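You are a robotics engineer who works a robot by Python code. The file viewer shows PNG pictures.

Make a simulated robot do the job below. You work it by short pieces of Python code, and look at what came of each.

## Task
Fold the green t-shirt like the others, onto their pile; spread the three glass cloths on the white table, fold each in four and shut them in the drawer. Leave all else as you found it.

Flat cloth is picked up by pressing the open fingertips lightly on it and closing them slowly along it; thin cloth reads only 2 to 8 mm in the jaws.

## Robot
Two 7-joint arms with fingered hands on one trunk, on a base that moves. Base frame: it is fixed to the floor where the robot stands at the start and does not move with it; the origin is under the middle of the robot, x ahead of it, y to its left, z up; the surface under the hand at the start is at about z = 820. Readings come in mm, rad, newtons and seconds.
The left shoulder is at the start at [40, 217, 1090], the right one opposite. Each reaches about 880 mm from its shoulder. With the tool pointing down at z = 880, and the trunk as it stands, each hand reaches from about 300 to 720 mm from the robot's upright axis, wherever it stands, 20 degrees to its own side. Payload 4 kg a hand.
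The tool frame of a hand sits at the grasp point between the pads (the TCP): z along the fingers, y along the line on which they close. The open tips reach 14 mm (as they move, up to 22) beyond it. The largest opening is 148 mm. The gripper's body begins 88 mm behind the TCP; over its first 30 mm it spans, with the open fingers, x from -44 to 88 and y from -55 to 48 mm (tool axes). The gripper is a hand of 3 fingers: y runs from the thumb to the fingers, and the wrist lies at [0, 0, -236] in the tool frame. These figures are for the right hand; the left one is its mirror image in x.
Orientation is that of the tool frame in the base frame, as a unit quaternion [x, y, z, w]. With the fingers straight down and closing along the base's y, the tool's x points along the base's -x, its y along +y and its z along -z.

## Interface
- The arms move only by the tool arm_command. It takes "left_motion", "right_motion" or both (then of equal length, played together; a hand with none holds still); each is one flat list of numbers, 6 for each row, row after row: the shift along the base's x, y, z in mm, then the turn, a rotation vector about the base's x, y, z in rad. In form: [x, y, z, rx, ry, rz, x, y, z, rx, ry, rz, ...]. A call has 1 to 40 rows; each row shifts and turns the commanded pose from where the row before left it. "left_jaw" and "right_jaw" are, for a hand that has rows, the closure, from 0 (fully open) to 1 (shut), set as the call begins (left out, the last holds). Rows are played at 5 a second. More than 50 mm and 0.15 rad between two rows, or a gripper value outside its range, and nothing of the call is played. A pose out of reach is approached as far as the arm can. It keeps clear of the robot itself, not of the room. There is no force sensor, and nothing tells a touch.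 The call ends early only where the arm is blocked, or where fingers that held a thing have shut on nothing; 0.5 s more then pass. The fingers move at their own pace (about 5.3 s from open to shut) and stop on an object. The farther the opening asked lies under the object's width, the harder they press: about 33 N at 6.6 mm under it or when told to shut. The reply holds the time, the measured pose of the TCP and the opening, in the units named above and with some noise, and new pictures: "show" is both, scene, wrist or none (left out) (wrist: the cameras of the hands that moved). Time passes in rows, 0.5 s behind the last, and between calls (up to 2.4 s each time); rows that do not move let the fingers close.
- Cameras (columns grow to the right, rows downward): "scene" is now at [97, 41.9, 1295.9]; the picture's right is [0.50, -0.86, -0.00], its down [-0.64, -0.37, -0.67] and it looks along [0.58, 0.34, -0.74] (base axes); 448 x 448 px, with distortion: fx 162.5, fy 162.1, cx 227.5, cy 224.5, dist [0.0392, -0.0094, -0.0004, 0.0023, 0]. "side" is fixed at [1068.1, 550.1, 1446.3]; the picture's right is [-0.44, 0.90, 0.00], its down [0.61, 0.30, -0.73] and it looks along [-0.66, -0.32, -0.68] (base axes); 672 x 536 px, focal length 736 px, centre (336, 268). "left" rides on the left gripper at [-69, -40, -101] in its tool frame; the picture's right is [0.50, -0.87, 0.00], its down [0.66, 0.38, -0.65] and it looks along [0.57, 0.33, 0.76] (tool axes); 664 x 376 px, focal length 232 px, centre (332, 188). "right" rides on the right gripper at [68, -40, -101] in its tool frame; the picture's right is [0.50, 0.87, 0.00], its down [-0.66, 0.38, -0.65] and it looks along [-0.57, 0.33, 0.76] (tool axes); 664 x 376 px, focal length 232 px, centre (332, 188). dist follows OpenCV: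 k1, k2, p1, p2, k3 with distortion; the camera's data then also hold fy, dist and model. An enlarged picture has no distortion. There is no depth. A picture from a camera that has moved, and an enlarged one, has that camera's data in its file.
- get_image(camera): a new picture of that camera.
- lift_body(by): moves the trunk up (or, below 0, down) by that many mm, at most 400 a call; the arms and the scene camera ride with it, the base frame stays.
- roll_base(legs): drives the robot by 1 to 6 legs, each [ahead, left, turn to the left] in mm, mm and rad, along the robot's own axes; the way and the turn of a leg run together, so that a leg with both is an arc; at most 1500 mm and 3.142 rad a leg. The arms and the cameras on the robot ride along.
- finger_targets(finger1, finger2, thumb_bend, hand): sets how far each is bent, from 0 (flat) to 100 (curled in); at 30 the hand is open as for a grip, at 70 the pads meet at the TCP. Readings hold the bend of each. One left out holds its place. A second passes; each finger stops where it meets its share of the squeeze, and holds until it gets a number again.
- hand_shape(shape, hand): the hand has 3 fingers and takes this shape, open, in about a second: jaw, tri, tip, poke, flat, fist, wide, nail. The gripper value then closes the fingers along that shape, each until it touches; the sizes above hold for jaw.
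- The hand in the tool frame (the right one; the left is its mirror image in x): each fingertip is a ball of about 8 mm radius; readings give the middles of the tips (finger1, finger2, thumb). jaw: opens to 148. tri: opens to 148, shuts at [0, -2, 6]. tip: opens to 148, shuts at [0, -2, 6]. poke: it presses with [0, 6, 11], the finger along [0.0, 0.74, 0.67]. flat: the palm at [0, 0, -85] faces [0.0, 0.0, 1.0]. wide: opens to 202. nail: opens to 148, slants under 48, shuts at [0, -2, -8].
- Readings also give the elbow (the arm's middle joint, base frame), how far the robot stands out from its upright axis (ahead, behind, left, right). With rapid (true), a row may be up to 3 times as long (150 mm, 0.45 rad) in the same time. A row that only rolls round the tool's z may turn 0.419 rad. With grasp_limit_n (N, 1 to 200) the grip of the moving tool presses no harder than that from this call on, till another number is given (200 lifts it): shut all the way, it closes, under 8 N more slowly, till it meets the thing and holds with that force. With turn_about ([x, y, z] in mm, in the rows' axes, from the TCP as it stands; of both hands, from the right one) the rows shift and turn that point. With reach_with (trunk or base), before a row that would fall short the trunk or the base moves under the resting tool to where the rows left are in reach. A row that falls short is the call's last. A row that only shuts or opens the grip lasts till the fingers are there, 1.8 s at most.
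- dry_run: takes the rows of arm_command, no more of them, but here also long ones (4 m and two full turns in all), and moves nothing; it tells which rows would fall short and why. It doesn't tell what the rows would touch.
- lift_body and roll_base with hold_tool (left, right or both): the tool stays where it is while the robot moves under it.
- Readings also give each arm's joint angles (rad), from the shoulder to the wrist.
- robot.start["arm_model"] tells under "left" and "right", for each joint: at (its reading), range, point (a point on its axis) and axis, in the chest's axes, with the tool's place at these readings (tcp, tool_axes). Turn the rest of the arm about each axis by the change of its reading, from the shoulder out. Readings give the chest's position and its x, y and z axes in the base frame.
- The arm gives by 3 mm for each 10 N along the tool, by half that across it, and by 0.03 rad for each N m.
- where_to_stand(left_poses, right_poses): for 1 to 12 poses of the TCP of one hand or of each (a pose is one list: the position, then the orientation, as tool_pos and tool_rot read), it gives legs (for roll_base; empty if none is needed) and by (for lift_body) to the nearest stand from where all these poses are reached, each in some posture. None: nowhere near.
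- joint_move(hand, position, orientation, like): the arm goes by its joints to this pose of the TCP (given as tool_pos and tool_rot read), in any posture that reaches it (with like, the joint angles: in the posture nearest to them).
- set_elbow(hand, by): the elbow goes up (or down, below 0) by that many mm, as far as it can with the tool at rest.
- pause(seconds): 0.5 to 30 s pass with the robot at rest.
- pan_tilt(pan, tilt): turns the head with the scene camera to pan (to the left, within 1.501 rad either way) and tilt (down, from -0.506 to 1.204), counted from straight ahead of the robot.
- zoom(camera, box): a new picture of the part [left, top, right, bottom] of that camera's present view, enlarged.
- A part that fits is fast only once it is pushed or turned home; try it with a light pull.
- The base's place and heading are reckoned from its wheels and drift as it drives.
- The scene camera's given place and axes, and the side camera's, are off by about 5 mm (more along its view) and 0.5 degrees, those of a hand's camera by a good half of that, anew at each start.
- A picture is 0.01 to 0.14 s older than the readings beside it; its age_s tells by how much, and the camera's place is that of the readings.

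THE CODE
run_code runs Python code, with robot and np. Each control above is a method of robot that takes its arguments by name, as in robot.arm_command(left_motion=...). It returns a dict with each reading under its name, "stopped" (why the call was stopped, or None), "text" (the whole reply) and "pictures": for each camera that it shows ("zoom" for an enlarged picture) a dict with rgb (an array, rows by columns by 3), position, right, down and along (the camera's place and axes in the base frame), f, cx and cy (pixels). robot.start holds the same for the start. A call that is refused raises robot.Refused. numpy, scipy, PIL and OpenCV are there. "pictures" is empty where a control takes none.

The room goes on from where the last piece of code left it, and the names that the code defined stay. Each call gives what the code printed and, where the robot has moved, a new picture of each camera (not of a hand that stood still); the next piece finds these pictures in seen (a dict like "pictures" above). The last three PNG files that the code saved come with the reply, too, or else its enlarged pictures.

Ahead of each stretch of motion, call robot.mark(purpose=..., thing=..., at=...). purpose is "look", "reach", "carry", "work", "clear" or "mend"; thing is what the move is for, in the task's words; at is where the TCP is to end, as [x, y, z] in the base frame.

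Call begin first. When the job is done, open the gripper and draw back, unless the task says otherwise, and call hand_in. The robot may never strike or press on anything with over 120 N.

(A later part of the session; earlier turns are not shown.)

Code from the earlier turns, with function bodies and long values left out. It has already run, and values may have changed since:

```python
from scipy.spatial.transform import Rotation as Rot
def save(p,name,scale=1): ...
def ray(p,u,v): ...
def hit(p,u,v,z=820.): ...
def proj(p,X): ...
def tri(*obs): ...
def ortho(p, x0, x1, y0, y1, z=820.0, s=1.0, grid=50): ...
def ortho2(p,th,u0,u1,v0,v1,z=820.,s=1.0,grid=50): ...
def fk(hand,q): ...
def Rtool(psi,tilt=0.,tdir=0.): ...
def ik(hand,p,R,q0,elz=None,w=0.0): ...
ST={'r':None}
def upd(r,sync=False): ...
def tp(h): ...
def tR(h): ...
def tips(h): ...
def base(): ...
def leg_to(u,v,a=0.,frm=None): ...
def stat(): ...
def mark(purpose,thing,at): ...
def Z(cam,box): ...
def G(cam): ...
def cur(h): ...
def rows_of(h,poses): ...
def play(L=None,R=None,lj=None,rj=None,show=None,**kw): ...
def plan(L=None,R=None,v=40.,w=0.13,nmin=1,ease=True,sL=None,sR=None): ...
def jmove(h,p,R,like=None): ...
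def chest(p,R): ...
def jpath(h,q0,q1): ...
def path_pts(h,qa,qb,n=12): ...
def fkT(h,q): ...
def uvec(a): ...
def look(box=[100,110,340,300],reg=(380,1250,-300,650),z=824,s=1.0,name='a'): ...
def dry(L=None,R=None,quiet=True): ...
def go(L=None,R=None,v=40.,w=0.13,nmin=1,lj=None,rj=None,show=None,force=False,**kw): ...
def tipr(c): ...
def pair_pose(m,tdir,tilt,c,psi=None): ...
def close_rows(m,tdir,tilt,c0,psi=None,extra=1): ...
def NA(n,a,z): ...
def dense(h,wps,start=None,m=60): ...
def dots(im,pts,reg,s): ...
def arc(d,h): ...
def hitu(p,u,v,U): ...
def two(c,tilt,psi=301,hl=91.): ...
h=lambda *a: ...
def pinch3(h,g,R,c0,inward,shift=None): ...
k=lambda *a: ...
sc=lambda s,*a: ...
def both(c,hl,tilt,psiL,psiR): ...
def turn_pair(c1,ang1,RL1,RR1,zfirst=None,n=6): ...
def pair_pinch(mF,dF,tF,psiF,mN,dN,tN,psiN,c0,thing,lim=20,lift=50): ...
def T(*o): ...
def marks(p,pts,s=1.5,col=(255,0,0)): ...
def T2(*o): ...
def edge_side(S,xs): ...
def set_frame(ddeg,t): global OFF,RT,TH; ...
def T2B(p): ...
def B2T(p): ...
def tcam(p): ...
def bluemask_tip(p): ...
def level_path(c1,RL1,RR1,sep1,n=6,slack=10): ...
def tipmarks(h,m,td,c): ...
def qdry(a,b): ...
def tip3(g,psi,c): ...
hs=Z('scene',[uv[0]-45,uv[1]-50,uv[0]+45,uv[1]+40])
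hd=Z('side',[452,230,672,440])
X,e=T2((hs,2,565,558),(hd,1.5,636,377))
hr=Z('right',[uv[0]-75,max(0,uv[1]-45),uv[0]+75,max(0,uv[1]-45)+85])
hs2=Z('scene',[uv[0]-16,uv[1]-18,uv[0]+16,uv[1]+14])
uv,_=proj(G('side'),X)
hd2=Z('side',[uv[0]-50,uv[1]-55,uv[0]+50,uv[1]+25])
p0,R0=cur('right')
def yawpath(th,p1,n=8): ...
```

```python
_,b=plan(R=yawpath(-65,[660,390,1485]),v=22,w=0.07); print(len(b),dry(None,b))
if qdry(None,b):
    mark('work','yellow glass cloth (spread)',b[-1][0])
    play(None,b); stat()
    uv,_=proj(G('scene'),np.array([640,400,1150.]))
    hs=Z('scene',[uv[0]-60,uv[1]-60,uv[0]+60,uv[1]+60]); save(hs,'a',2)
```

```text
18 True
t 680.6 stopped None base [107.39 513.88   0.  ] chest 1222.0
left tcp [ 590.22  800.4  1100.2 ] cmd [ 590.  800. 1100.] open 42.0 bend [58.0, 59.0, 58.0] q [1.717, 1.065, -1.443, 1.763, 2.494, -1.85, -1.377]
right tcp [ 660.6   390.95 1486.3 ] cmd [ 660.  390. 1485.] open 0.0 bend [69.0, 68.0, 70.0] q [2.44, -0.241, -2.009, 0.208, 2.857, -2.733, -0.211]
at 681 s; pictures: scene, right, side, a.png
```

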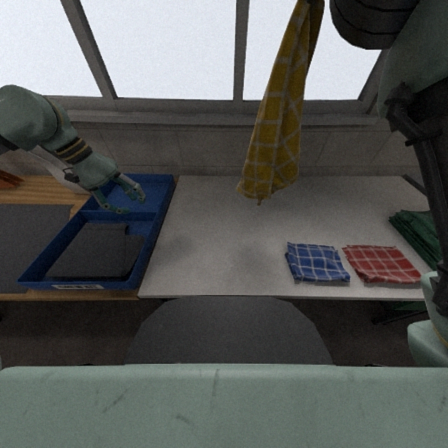

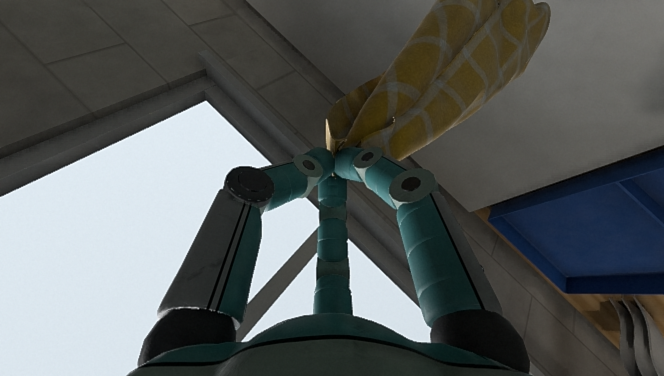

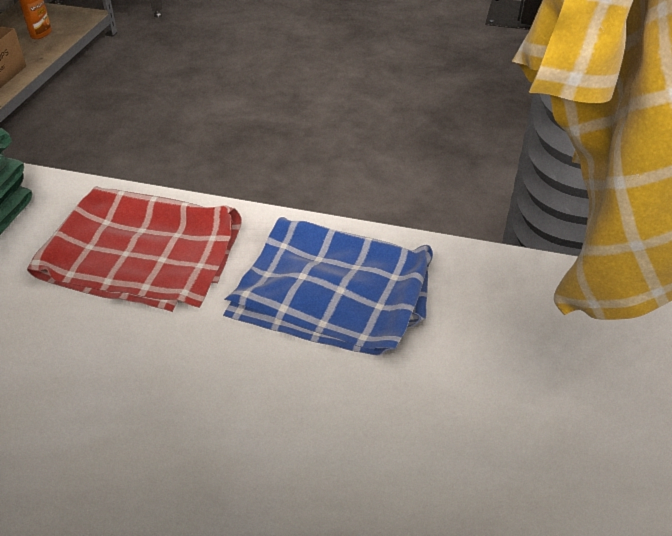

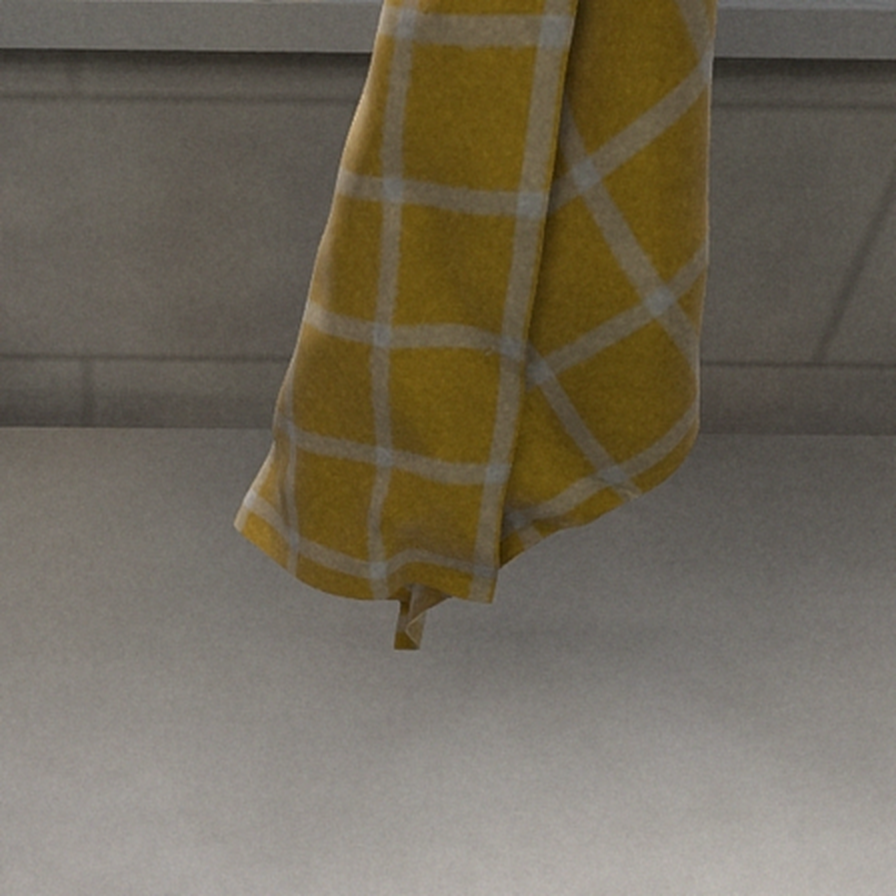

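```python
uv,_=proj(G('scene'),np.array([630,410,1110.]))
hs=Z('scene',[uv[0]-36,uv[1]-36,uv[0]+36,uv[1]+36]); save(hs,'a',2)
uv,_=proj(G('left'),np.array([630,410,1080.])); print(uv)
hl_=Z('left',[uv[0]-110,min(376,uv[1]+75)-150,uv[0]+110,min(376,uv[1]+75)]); save(hl_,'b',1.5)
hd=Z('side',[452,0,672,340]); save(hd,'c',1.5)
```

```text
[363.09 265.99]
at 684 s; pictures: a.png, b.png, c.png
```

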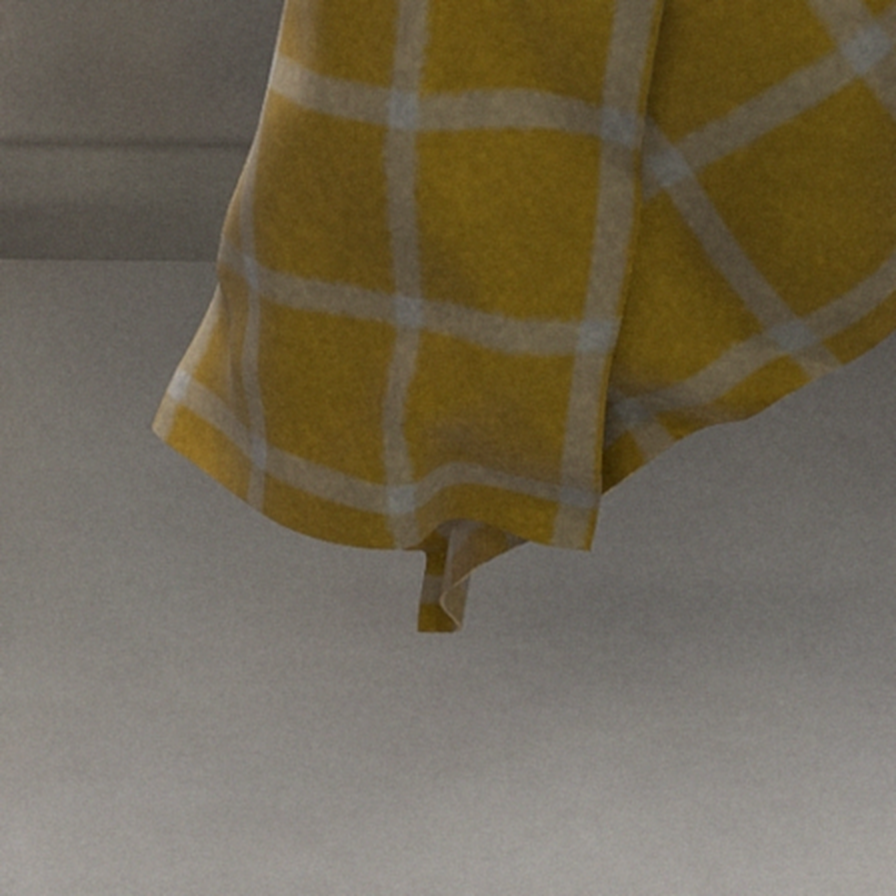

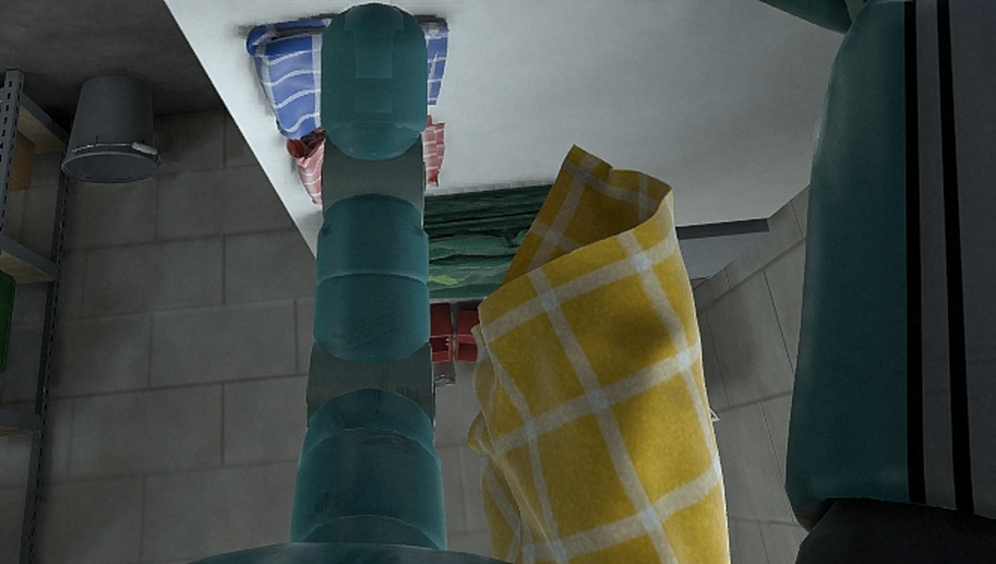

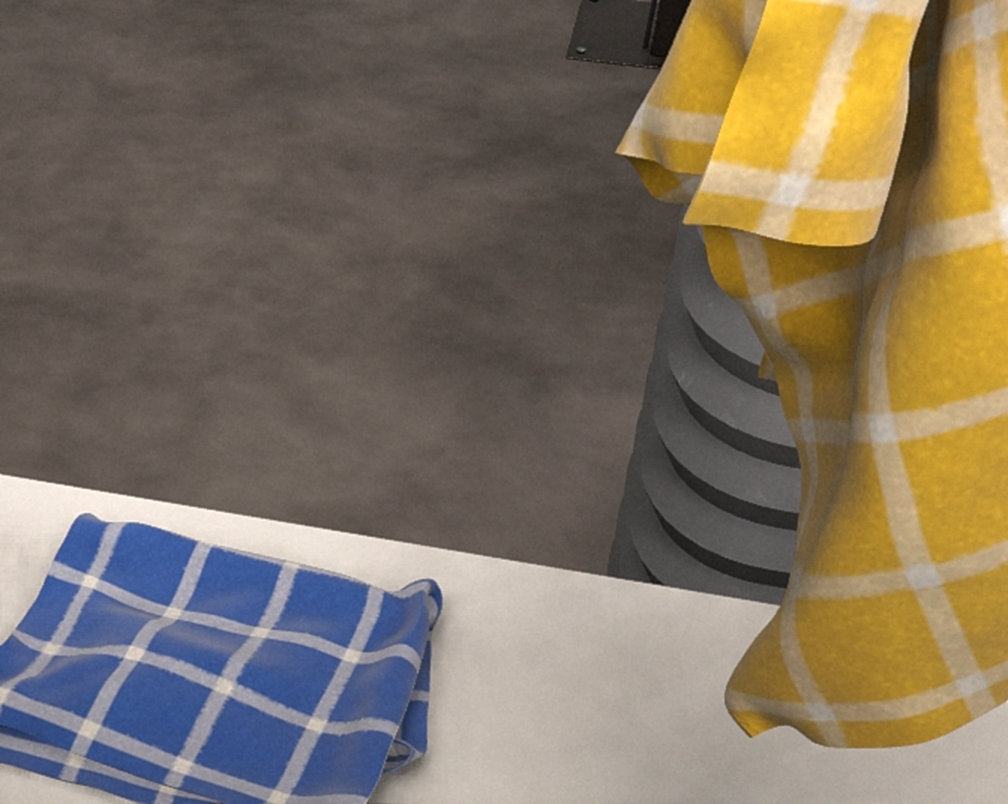

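```python
print('corner side',T2((hs,2,590,549),(hd,1.5,759,376)))
for q in [(476,325),(470,440),(478,380)]: print('corner left',q,T2((hs,2,590,549),(hl_,1.5,*q)))
print('[403,152]',T2((hs,2,180,385),(hl_,1.5,548,302)))
print('[403,103]',T2((hs,2,259,458),(hl_,1.5,487,338)))
print('[354,103]',T2((hs,2,248,280),(hl_,1.5,530,432)))
print('[403,54]',T2((hs,2,402,498),(hl_,1.5,478,345)))
print('C',T2((hs,2,459,630),(hl_,1.5,575,146),(hd,1.5,752,737)))
for q in [(600,492),(680,437),(830,372)]:
  for r in [(702,230),(712,275),(760,335),(785,400)]: print('back',q,r,T2((hs,2,*q),(hd,1.5,*r)))
```

```text
corner side (array([ 610.4,  379.5, 1094.6]), [2.9, 2.9])
corner left (476, 325) (array([ 615.5,  375. , 1092.6]), [1.8, 1.8])
corner left (470, 440) (array([ 591.7,  387.4, 1137. ]), [20.5, 20.5])
corner left (478, 380) (array([ 605.8,  380.3, 1114.1]), [12.1, 12.1])
[403,152] (array([ 650.2,  479.2, 1107.3]), [6.6, 6.6])
[403,103] (array([ 618.2,  461.1, 1114.2]), [2.1, 2.1])
[354,103] (array([ 631.2,  466.1, 1156.1]), [2.0, 2.0])
[403,54] (array([ 613.2,  425.5, 1110. ]), [1.2, 1.2])
C (array([689.5, 393.2, 998.5]), [9.4, 1.8, 9.8])
back (600, 492) (702, 230) (array([ 589. ,  368.9, 1130.9]), [15.9, 15.9])
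back (600, 492) (712, 275) (array([ 599.8,  370.2, 1121.7]), [10.9, 10.9])
back (600, 492) (760, 335) (array([ 611.8,  378.2, 1111.5]), [0.9, 0.9])
back (600, 492) (785, 400) (array([ 627.3,  381.7, 1099.4]), [9.4, 9.4])
back (680, 437) (702, 230) (array([ 598.7,  359.6, 1138.7]), [6.8, 6.8])
back (680, 437) (712, 275) (array([ 609.5,  360.6, 1130. ]), [1.7, 1.7])
back (680, 437) (760, 335) (array([ 621.4,  368.3, 1120.5]), [10.1, 10.1])
back (680, 437) (785, 400) (array([ 636.9,  371.4, 1109.2]), [18.7, 18.7])
back (830, 372) (702, 230) (array([ 606.1,  343.6, 1149.2]), [9.8, 9.8])
back (830, 372) (712, 275) (array([ 616.8,  344.3, 1141.2]), [15.1, 15.1])
back (830, 372) (760, 335) (array([ 628.6,  351.6, 1132.7]), [27.1, 27.1])
back (830, 372) (785, 400) (array([ 644. ,  354.2, 1122.4]), [36.0, 36.0])
at 684 s; pictures: none, as the robot has not moved
```

```python
Rc=Rtool(228,135,348); P=np.array([614,402,1114.]); gL=P-6*Rc[:,2]; pre=gL-55*Rc[:,2]
a,_=plan(L=[([565,720,1070],Rtool(212,58,305)),([550,570,1040],Rtool(222,112,335)),([560,460,1050],Rtool(227,131,345)),(pre,Rc)],v=34)
a2,_=plan(L=[([565,720,1070],Rtool(212,58,305)),([550,570,1040],Rtool(222,112,335)),([560,460,1050],Rtool(227,131,345)),(pre,Rc),(gL,Rc)],v=34)
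print(len(a),dry(a2,None,quiet=False))
print(robot.dry_run(left_motion=rows_of('left',a)[0])['text'][:1500])
```

```text
dry: every row is in reach
left 
20 True
every row is in reach
left fingertips at the last pose, as now bent (base frame): [[500.0, 509.0, 1054.0], [468.0, 486.0, 1085.0], [471.0, 536.0, 1085.0]]
at 684 s; pictures: scene, side
```

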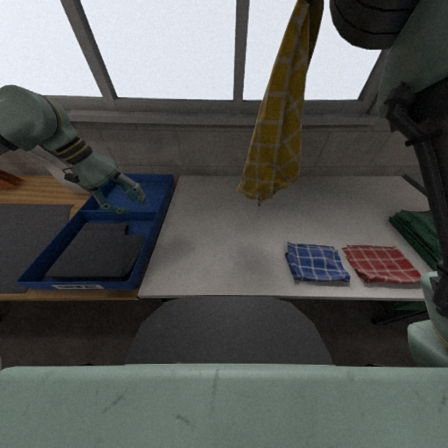

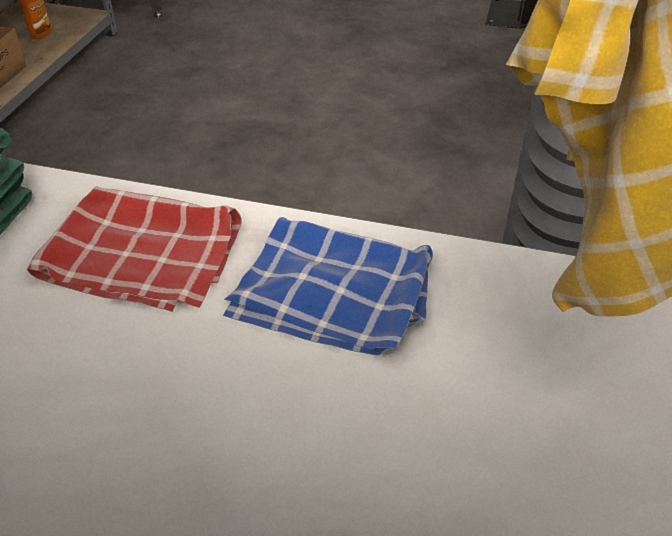

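```python
mark('reach','yellow glass cloth (second corner)',gL+[0,0,70])
z0=tp('right')[2]
upd(robot.lift_body(by=70),True); dz=tp('right')[2]-z0; print(dz)
D=np.array([0,0,dz]); P=P+D; gL=gL+D; pre=pre+D
a,_=plan(L=[(D+[565,720,1070],Rtool(212,58,305)),(D+[550,570,1040],Rtool(222,112,335)),(D+[560,460,1050],Rtool(227,131,345)),(pre,Rc)],v=34)
if dry(a,None):
    play(a,None,lj=0.72); stat(); print(ST['r']['left_elbow'], tips('left'))
    pl=G('left'); save(pl,'a',1.5)
    uv,_=proj(G('scene'),P)
    hs=Z('scene',[uv[0]-36,uv[1]-30,uv[0]+36,uv[1]+42]); save(hs,'b',2)
```

```text
70.60000000000014
t 690.4 stopped None base [107.39 513.88   0.  ] chest 1293.4
left tcp [ 571.35  410.12 1143.  ] cmd [ 571.81  410.97 1141.47] open 41.9 bend [58.0, 59.0, 58.0] q [0.325, -0.028, -1.091, 1.595, -1.803, -1.152, 0.138]
right tcp [ 660.65  390.03 1556.8 ] cmd [ 661.63  392.8  1556.9 ] open 0.0 bend [69.0, 68.0, 70.0] q [2.426, -0.251, -1.909, 0.182, 2.779, -2.768, -0.192]
[138.0, 737.0, 953.0] [[ 595.76  404.09 1126.84]
 [ 560.64  387.18 1157.7 ]
 [ 570.8   436.26 1156.75]]
at 690 s; pictures: scene, right, left, side, a.png, b.png
```

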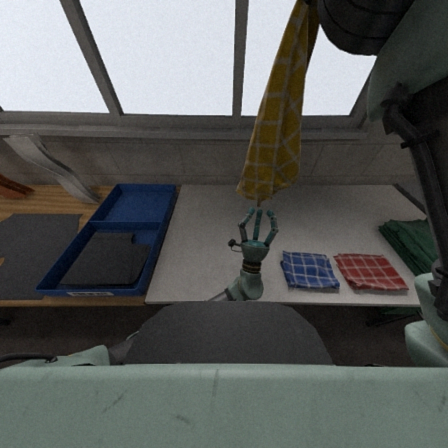

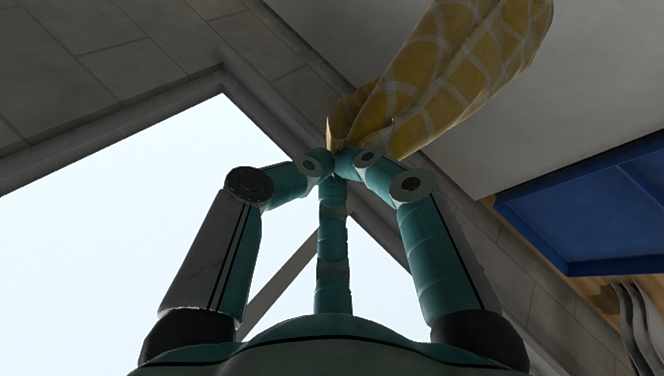

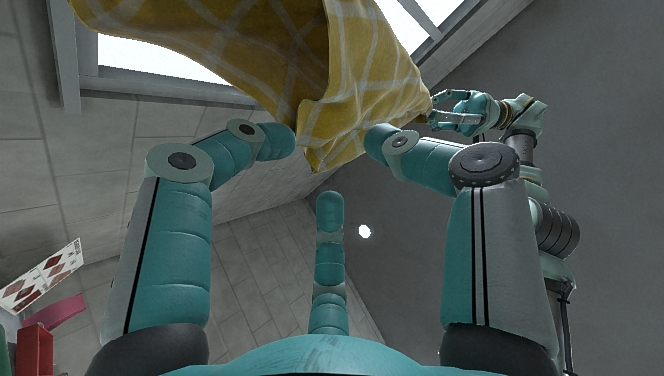

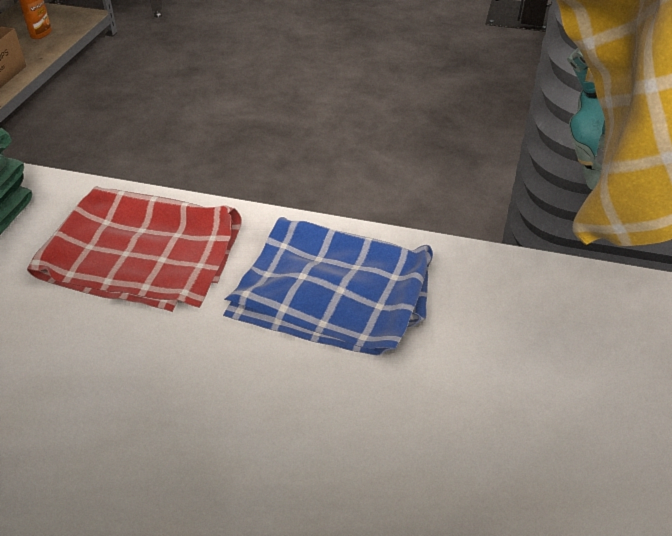

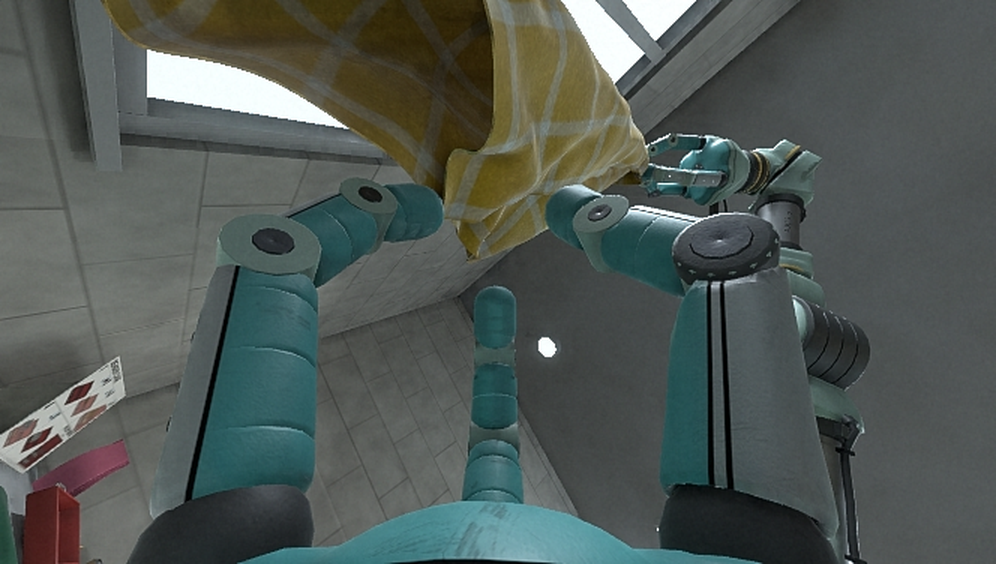

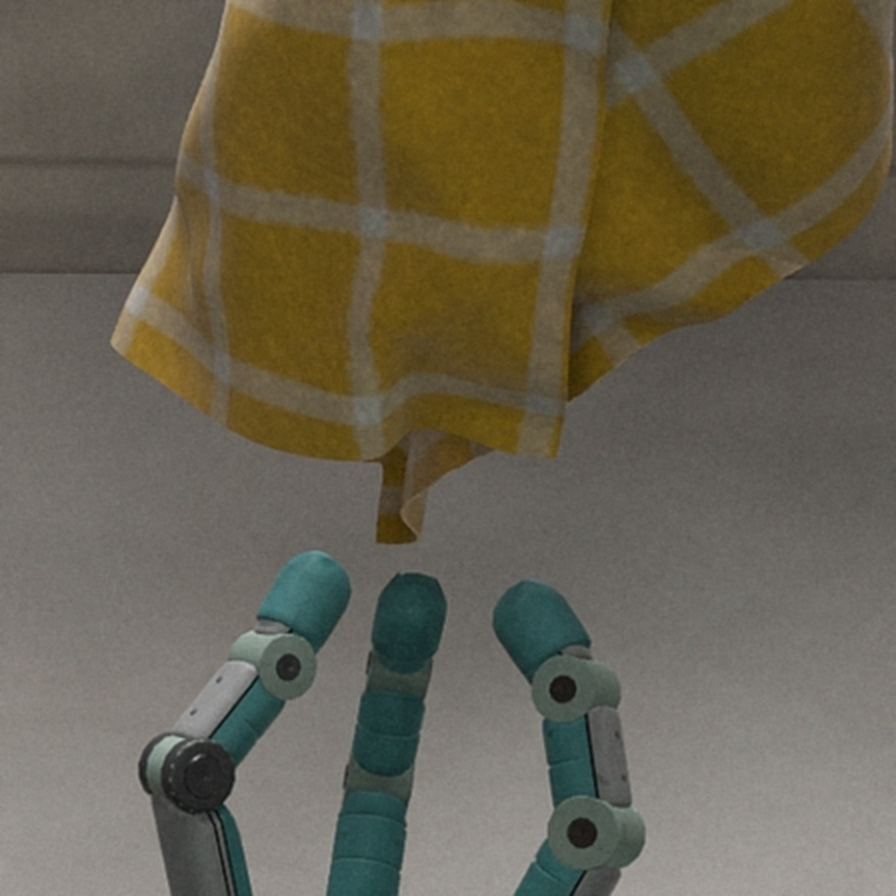

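```python
zl=Z('left',[250,60,430,180]); save(zl,'a',1.5)
uv,_=proj(G('scene'),P); hs=Z('scene',[uv[0]-22,uv[1]-20,uv[0]+22,uv[1]+24]); save(hs,'b',2)
```

```text
at 690 s; pictures: a.png, b.png
```

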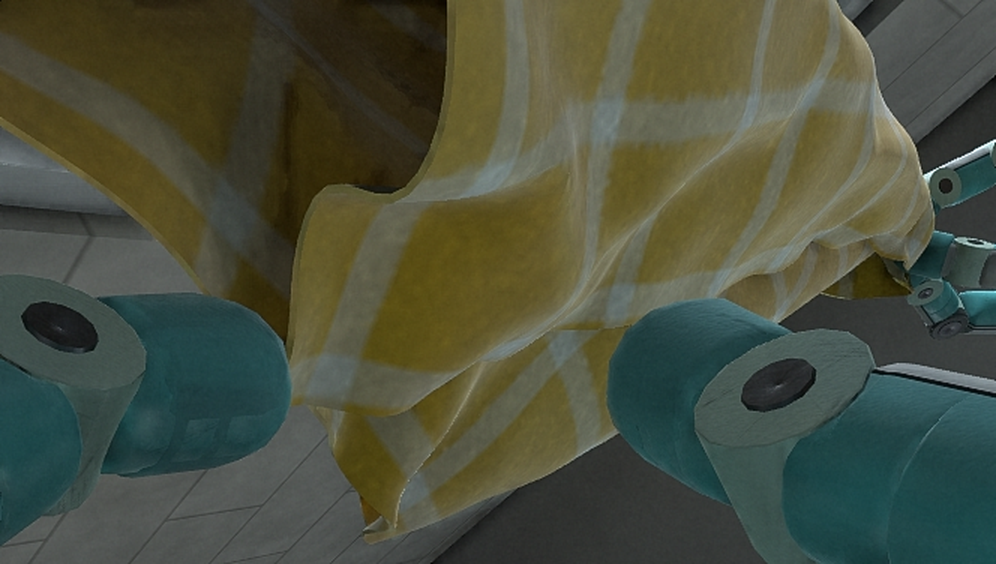

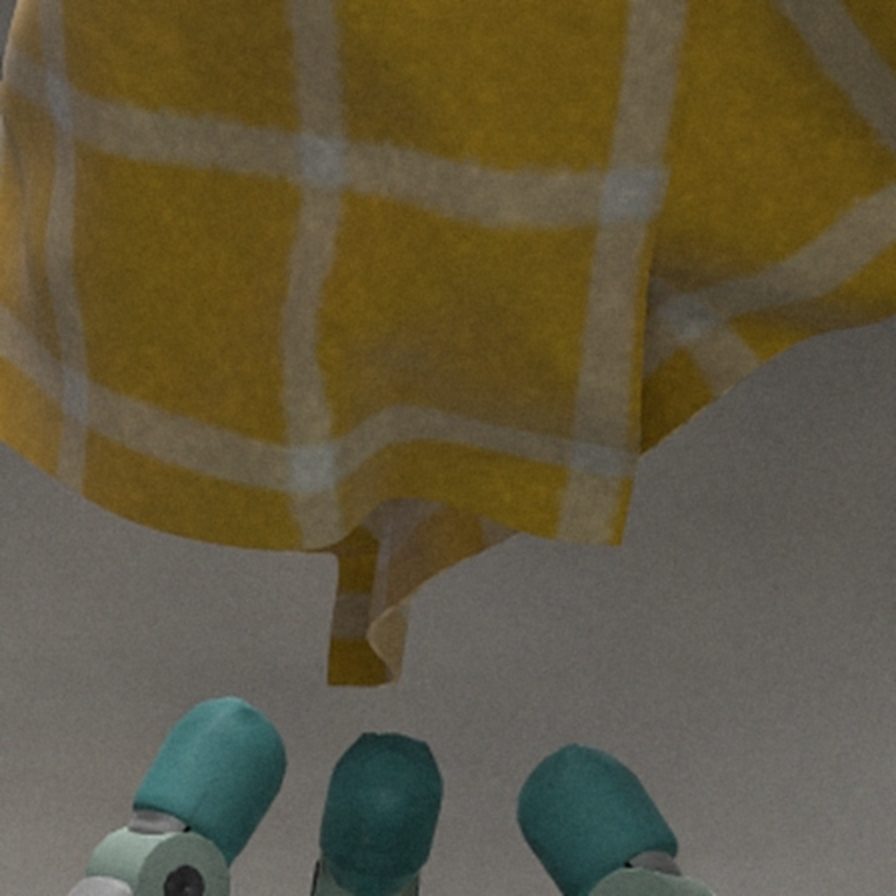

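```python
for n,q,r in [('corner',(621,545),(290,402)),('[403,5]',(600,458),(332,382)),('[403,54]',(313,468),(490,178)),('edge 54',(322,550),(402,190)),('edge dip',(400,499),(330,186)),('[354,54]',(322,163),(605,122)),('[354,5]',(635,192),(500,352)),('back edge stripe',(497,540),(215,290)),('back cross',(400,520),(225,215))]:
    print(n,T2((hs,2,*q),(zl,1.5,*r)))
T0=tips('left'); Tn=T0+55*Rc[:,2]; print(Tn)
save(marks(zl,list(Tn)+[P]),'a'); save(marks(hs,list(Tn)+[P],2),'b')
```

```text
corner (array([ 612. ,  376.1, 1165. ]), [3.8, 3.8])
[403,5] (array([ 616.2,  378.8, 1176.6]), [1.2, 1.2])
[403,54] (array([ 617.1,  423. , 1173.9]), [1.7, 1.7])
edge 54 (array([ 616.5,  419.4, 1158.1]), [1.6, 1.6])
edge dip (array([ 627.2,  407.3, 1160.4]), [3.0, 3.0])
[354,54] (array([ 633.1,  425.7, 1217.7]), [1.7, 1.7])
[354,5] (array([ 618.8,  382.4, 1222.5]), [1.1, 1.1])
back edge stripe (array([ 626.3,  388.7, 1151.7]), [1.1, 1.1])
back cross (array([ 631.4,  401.4, 1150. ]), [1.3, 1.3])
[[ 633.8   396.   1165.73]
 [ 598.68  379.09 1196.59]
 [ 608.84  428.18 1195.64]]
at 690 s; pictures: a.png, b.png
```

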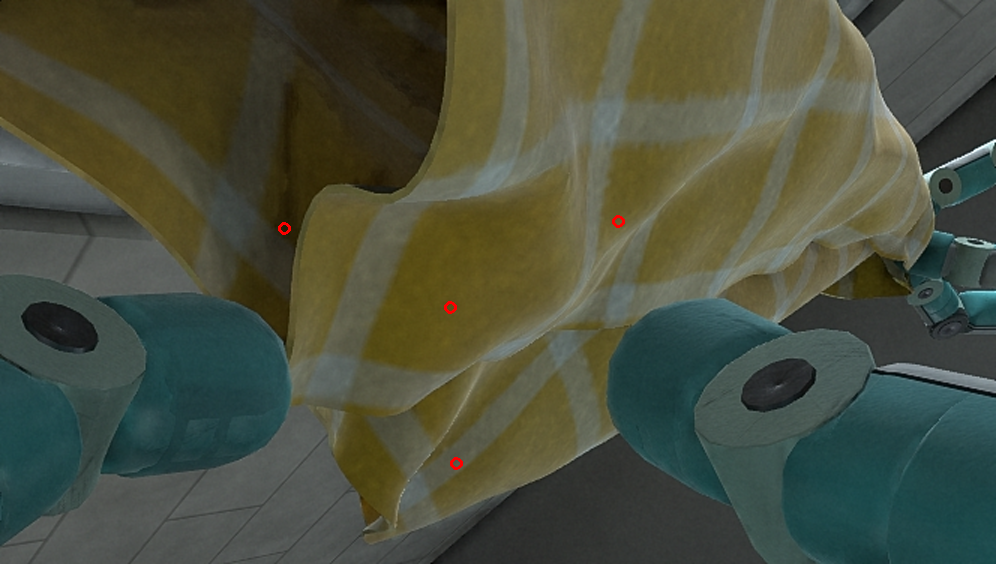

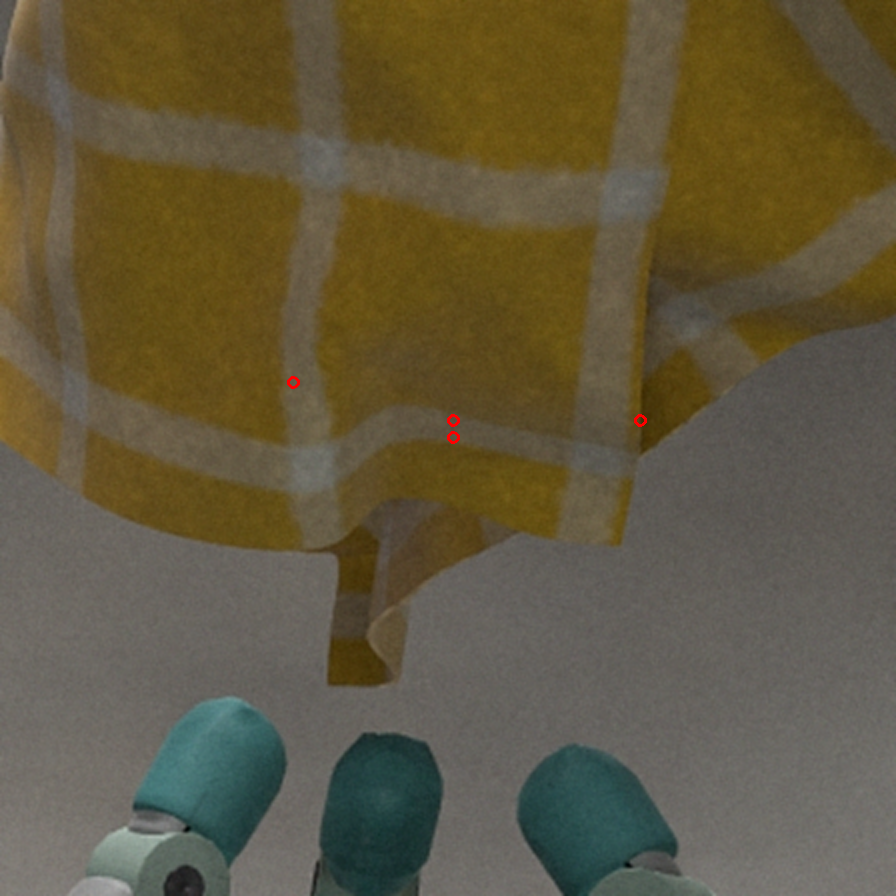

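```python
pL,RL=cur('left'); off=pL-T0[0]
wp=[[620,408,1142],[640,406,1150],[639,401,1168]]
a,_=plan(L=[(np.array(w)+off,RL) for w in wp],v=10)
print(len(a)); play(a,None); print(tips('left'))
zl=Z('left',[232,70,432,200]); save(zl,'a',1.5)
uv,_=proj(G('scene'),P); hs=Z('scene',[uv[0]-22,uv[1]-22,uv[0]+22,uv[1]+22]); save(hs,'b',2)
```

```text
8
[[ 639.02  401.59 1167.28]
 [ 603.95  384.65 1198.18]
 [ 614.14  433.73 1197.3 ]]
at 693 s; pictures: scene, left, side, a.png, b.png
```

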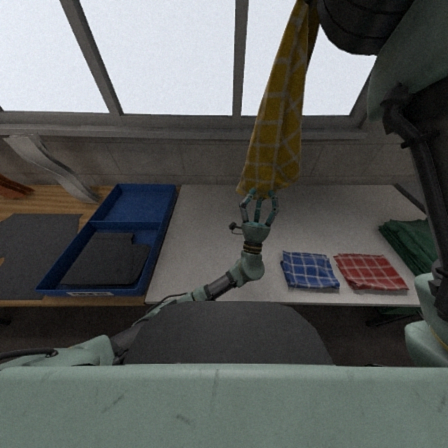

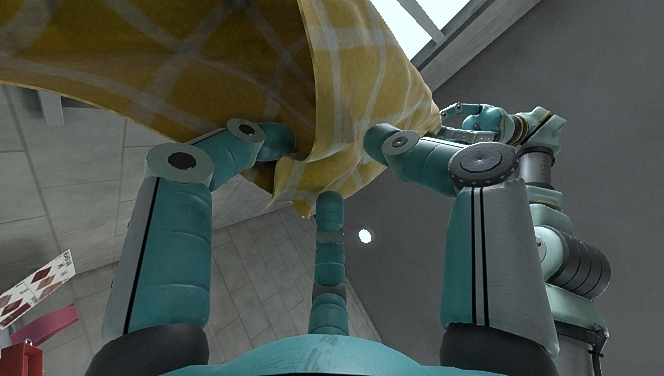

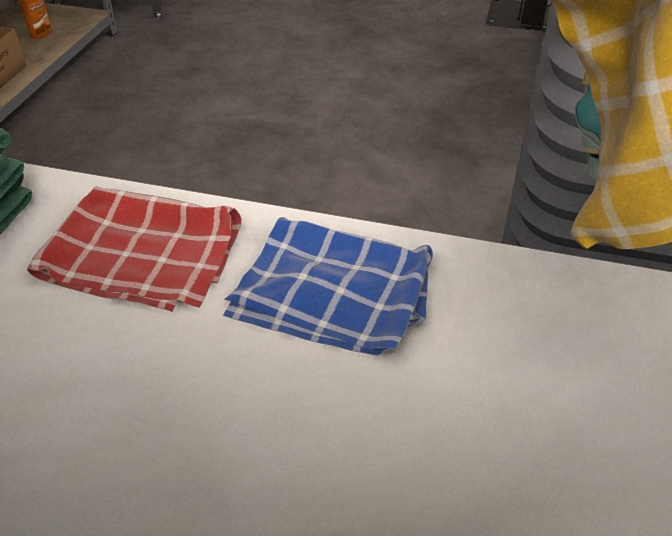

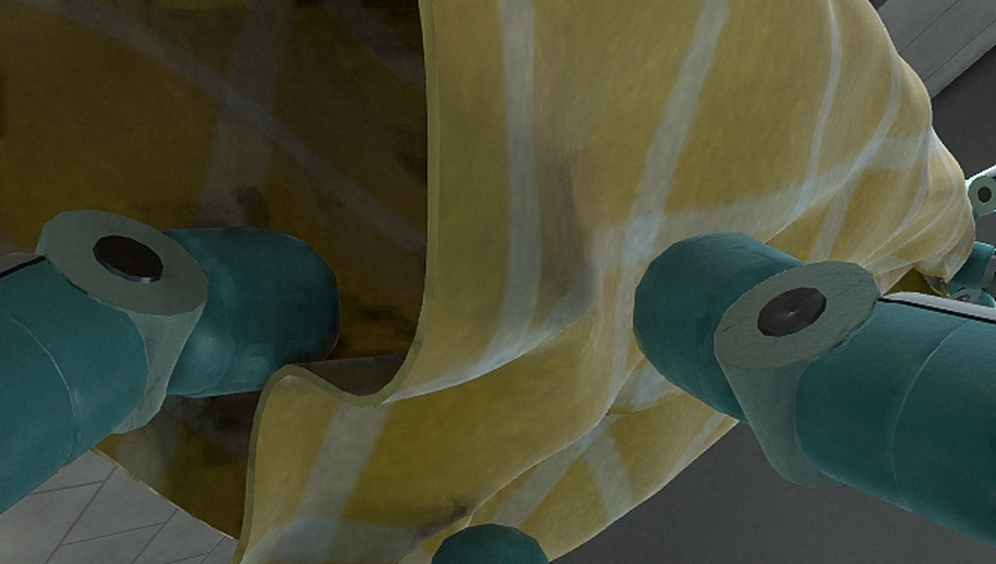

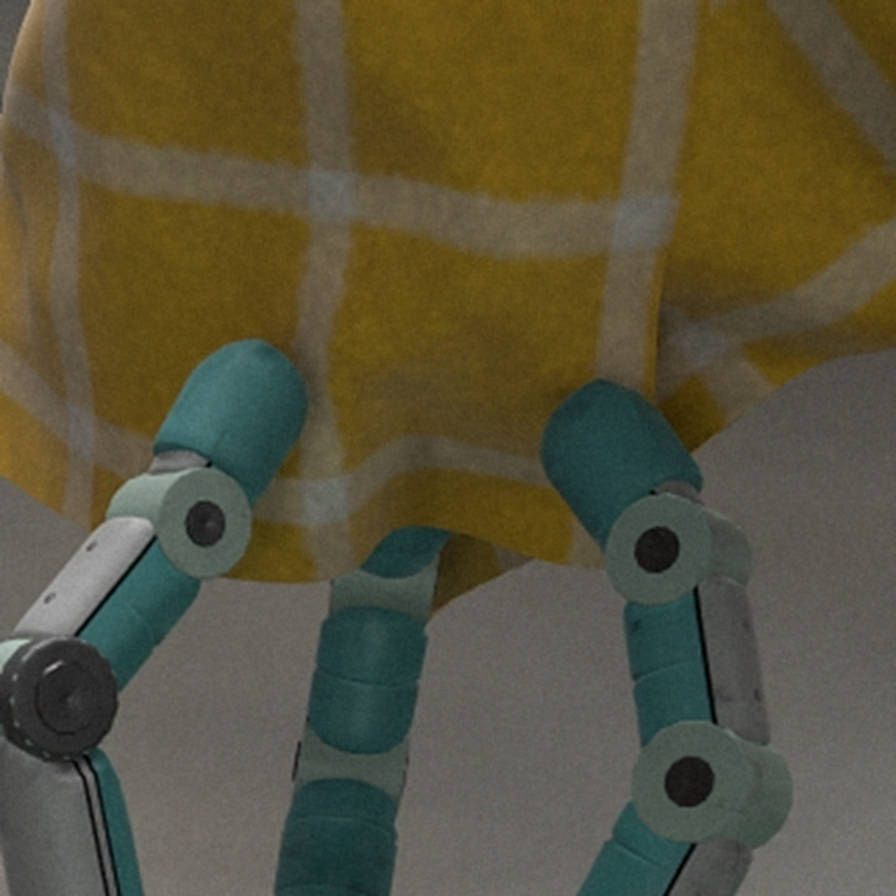

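```python
pL,RL=cur('left')
mark('work','yellow glass cloth (pinch second corner)',pL)
play([(pL+np.array([0,-3,0])*min(1,(i+1)/6),RL) for i in range(9)],None,lj=1,grasp_limit_n=25); stat()
zl=Z('left',[232,70,432,200]); save(zl,'a',1.5)
uv,_=proj(G('scene'),P); hs=Z('scene',[uv[0]-22,uv[1]-22,uv[0]+22,uv[1]+22]); save(hs,'b',2)
print(np.linalg.norm(tp('left')-tp('right')), ST['r']['left_elbow'])
print(robot.start['arm_model']['left'])
```

```text
t 696.3 stopped None base [107.39 513.88   0.  ] chest 1293.4
left tcp [ 614.97  404.71 1183.3 ] cmd [ 615.05  404.88 1182.63] open 0.0 bend [69.0, 70.0, 70.0] q [0.426, -0.066, -1.028, 1.58, -1.74, -1.052, 0.066]
right tcp [ 660.76  390.11 1556.9 ] cmd [ 661.63  392.8  1556.9 ] open 0.0 bend [69.0, 68.0, 70.0] q [2.428, -0.251, -1.909, 0.182, 2.78, -2.77, -0.192]
376.6797180629721 [175.0, 729.0, 970.0]
{'at': [1.78949, -0.12828, 1.39173, 1.61146, -1.01997, -2.20121, 0.82222], 'range': [[-1.15192, 2.96706], [-0.40143, 2.56563], [-2.56563, 2.56563], [0.03491, 2.51327], [-2.86234, 2.86234], [-2.86234, 2.86234], [-3.00197, 3.00197]], 'point': [[34.7, 145.7, 1.1], [34.7, 215.8, 1.1], [140.6, 201.8, 25.2], [390.4, 198.4, 87.5], [423.4, 282.9, 111.5], [431.7, 468.0, 148.0], [432.2, 468.1, 93.0]], 'axis': [[0.0, -1.0, -0.0007], [-0.2217, -0.0006, 0.9751], [-0.9671, 0.1281, -0.2198], [-0.2404, -0.1772, 0.9544], [-0.044, -0.9802, -0.1931], [0.5845, -0.6358, 0.5041], [-0.0077, -0.001, 1.0]], 'slides': [False, False, False, False, False, False, False], 'tcp': [433.5, 468.2, -87.7], 'tool_axes': [[-1.0, 0.0014, -0.0077], [0.0014, 1.0, 0.001], [0.0077, 0.001, -1.0]]}
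at 696 s; pictures: scene, left, side, a.png, b.png
```

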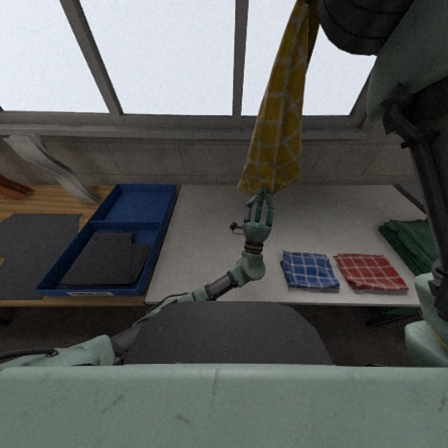

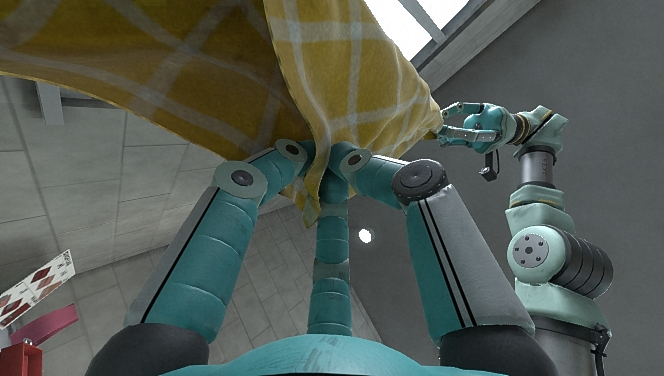

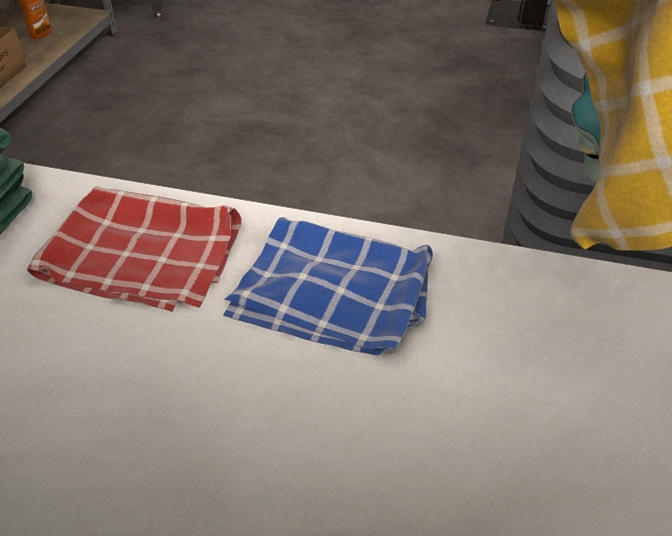

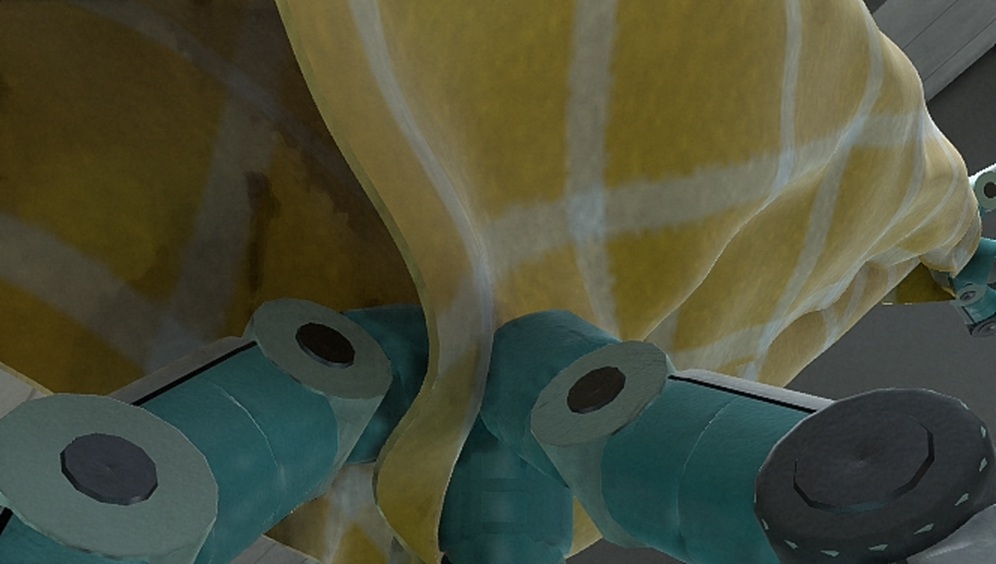

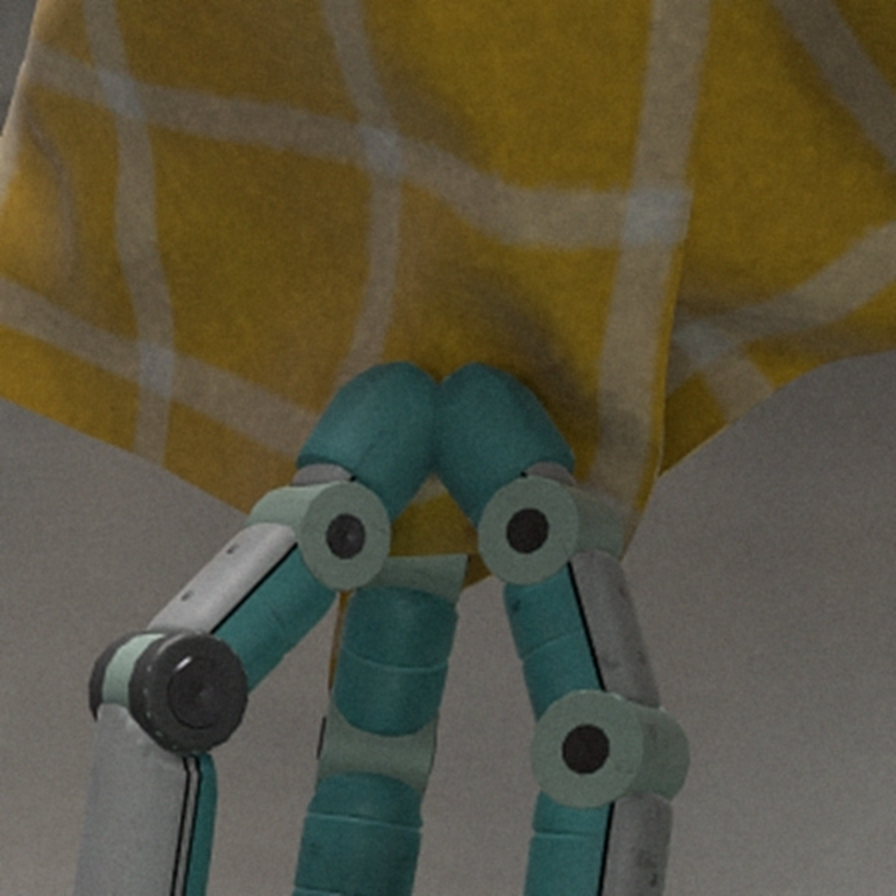

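```python
def tipw(p,R): return (np.array(p,float)-6*R[:,2],R)
def edgew(c,d,sep,RL,RR):
    d=np.array(d,float); d/=np.linalg.norm(d); c=np.array(c,float)
    return tipw(c+d*sep/2,RL),tipw(c-d*sep/2,RR)
W=[edgew([650,410,1355],[-0.33,0.12,-0.93],362,Rtool(226,120,335),Rtool(100,38,322)),
   edgew([665,440,1320],[-0.48,0.38,-0.79],360,Rtool(225,100,318),Rtool(115,38,335)),
   edgew([690,485,1280],[-0.45,0.72,-0.52],360,Rtool(225,72,310),Rtool(135,36,352)),
   edgew([720,520,1250],[-0.25,0.94,-0.22],362,Rtool(228,48,320),Rtool(152,34,5)),
   edgew([745,532,1230],[0,1,0],366,Rtool(232,34,335),Rtool(162,32,12))]
Lw=[w[0] for w in W]; Rw=[w[1] for w in W]
a,b=plan(L=Lw,R=Rw,v=26,w=0.09); print(len(a),dry(a,b))
print([round(np.linalg.norm((x[0]+6*x[1][:,2])-(y[0]+6*y[1][:,2]))) for x,y in zip(a,b)])
```

```text
27 True
[368, 368, 367, 365, 363, 362, 360, 360, 360, 360, 360, 360, 360, 359, 359, 359, 360, 360, 360, 360, 361, 362, 362, 362, 364, 366, 366]
at 696 s; pictures: scene, side
```

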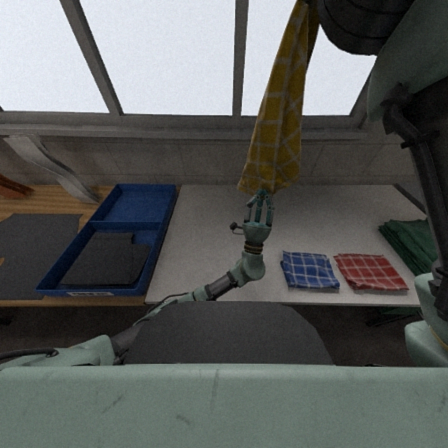

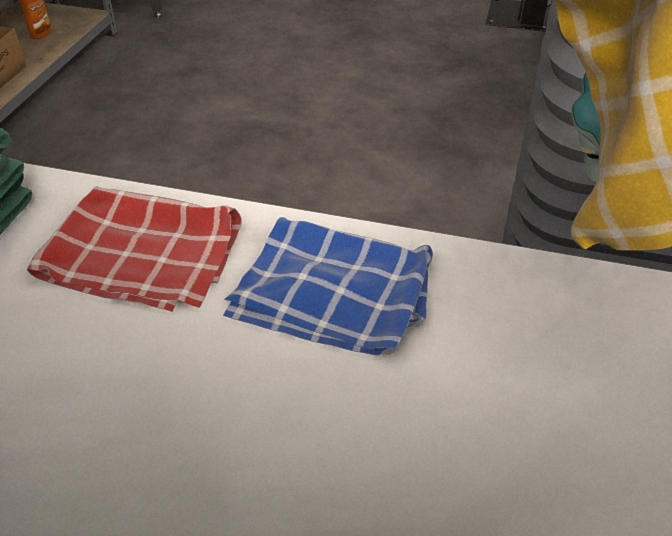

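```python
mark('work','yellow glass cloth (spread)',a[-1][0])
play(a,b); stat(); print(ST['r']['left_elbow'],ST['r']['right_elbow'])
uv,_=proj(G('scene'),np.array([745,532,1100.]))
hs=Z('scene',[uv[0]-85,uv[1]-85,uv[0]+85,uv[1]+85]); save(hs,'a',2)
```

```text
t 703.1 stopped None base [107.39 513.88   0.  ] chest 1294.2
left tcp [ 742.03  716.19 1236.1 ] cmd [ 741.96  716.42 1234.97] open 0.0 bend [68.0, 70.0, 70.0] q [1.801, 0.766, -1.475, 1.62, 1.939, -1.52, -0.908]
right tcp [ 739.35  346.48 1233.3 ] cmd [ 741.89  348.34 1235.09] open 0.0 bend [70.0, 70.0, 70.0] q [1.824, 0.641, -1.503, 1.649, 1.885, -1.653, -1.292]
[237.0, 1026.0, 1363.0] [406.0, 183.0, 1375.0]
at 703 s; pictures: scene, right, left, side, a.png
```

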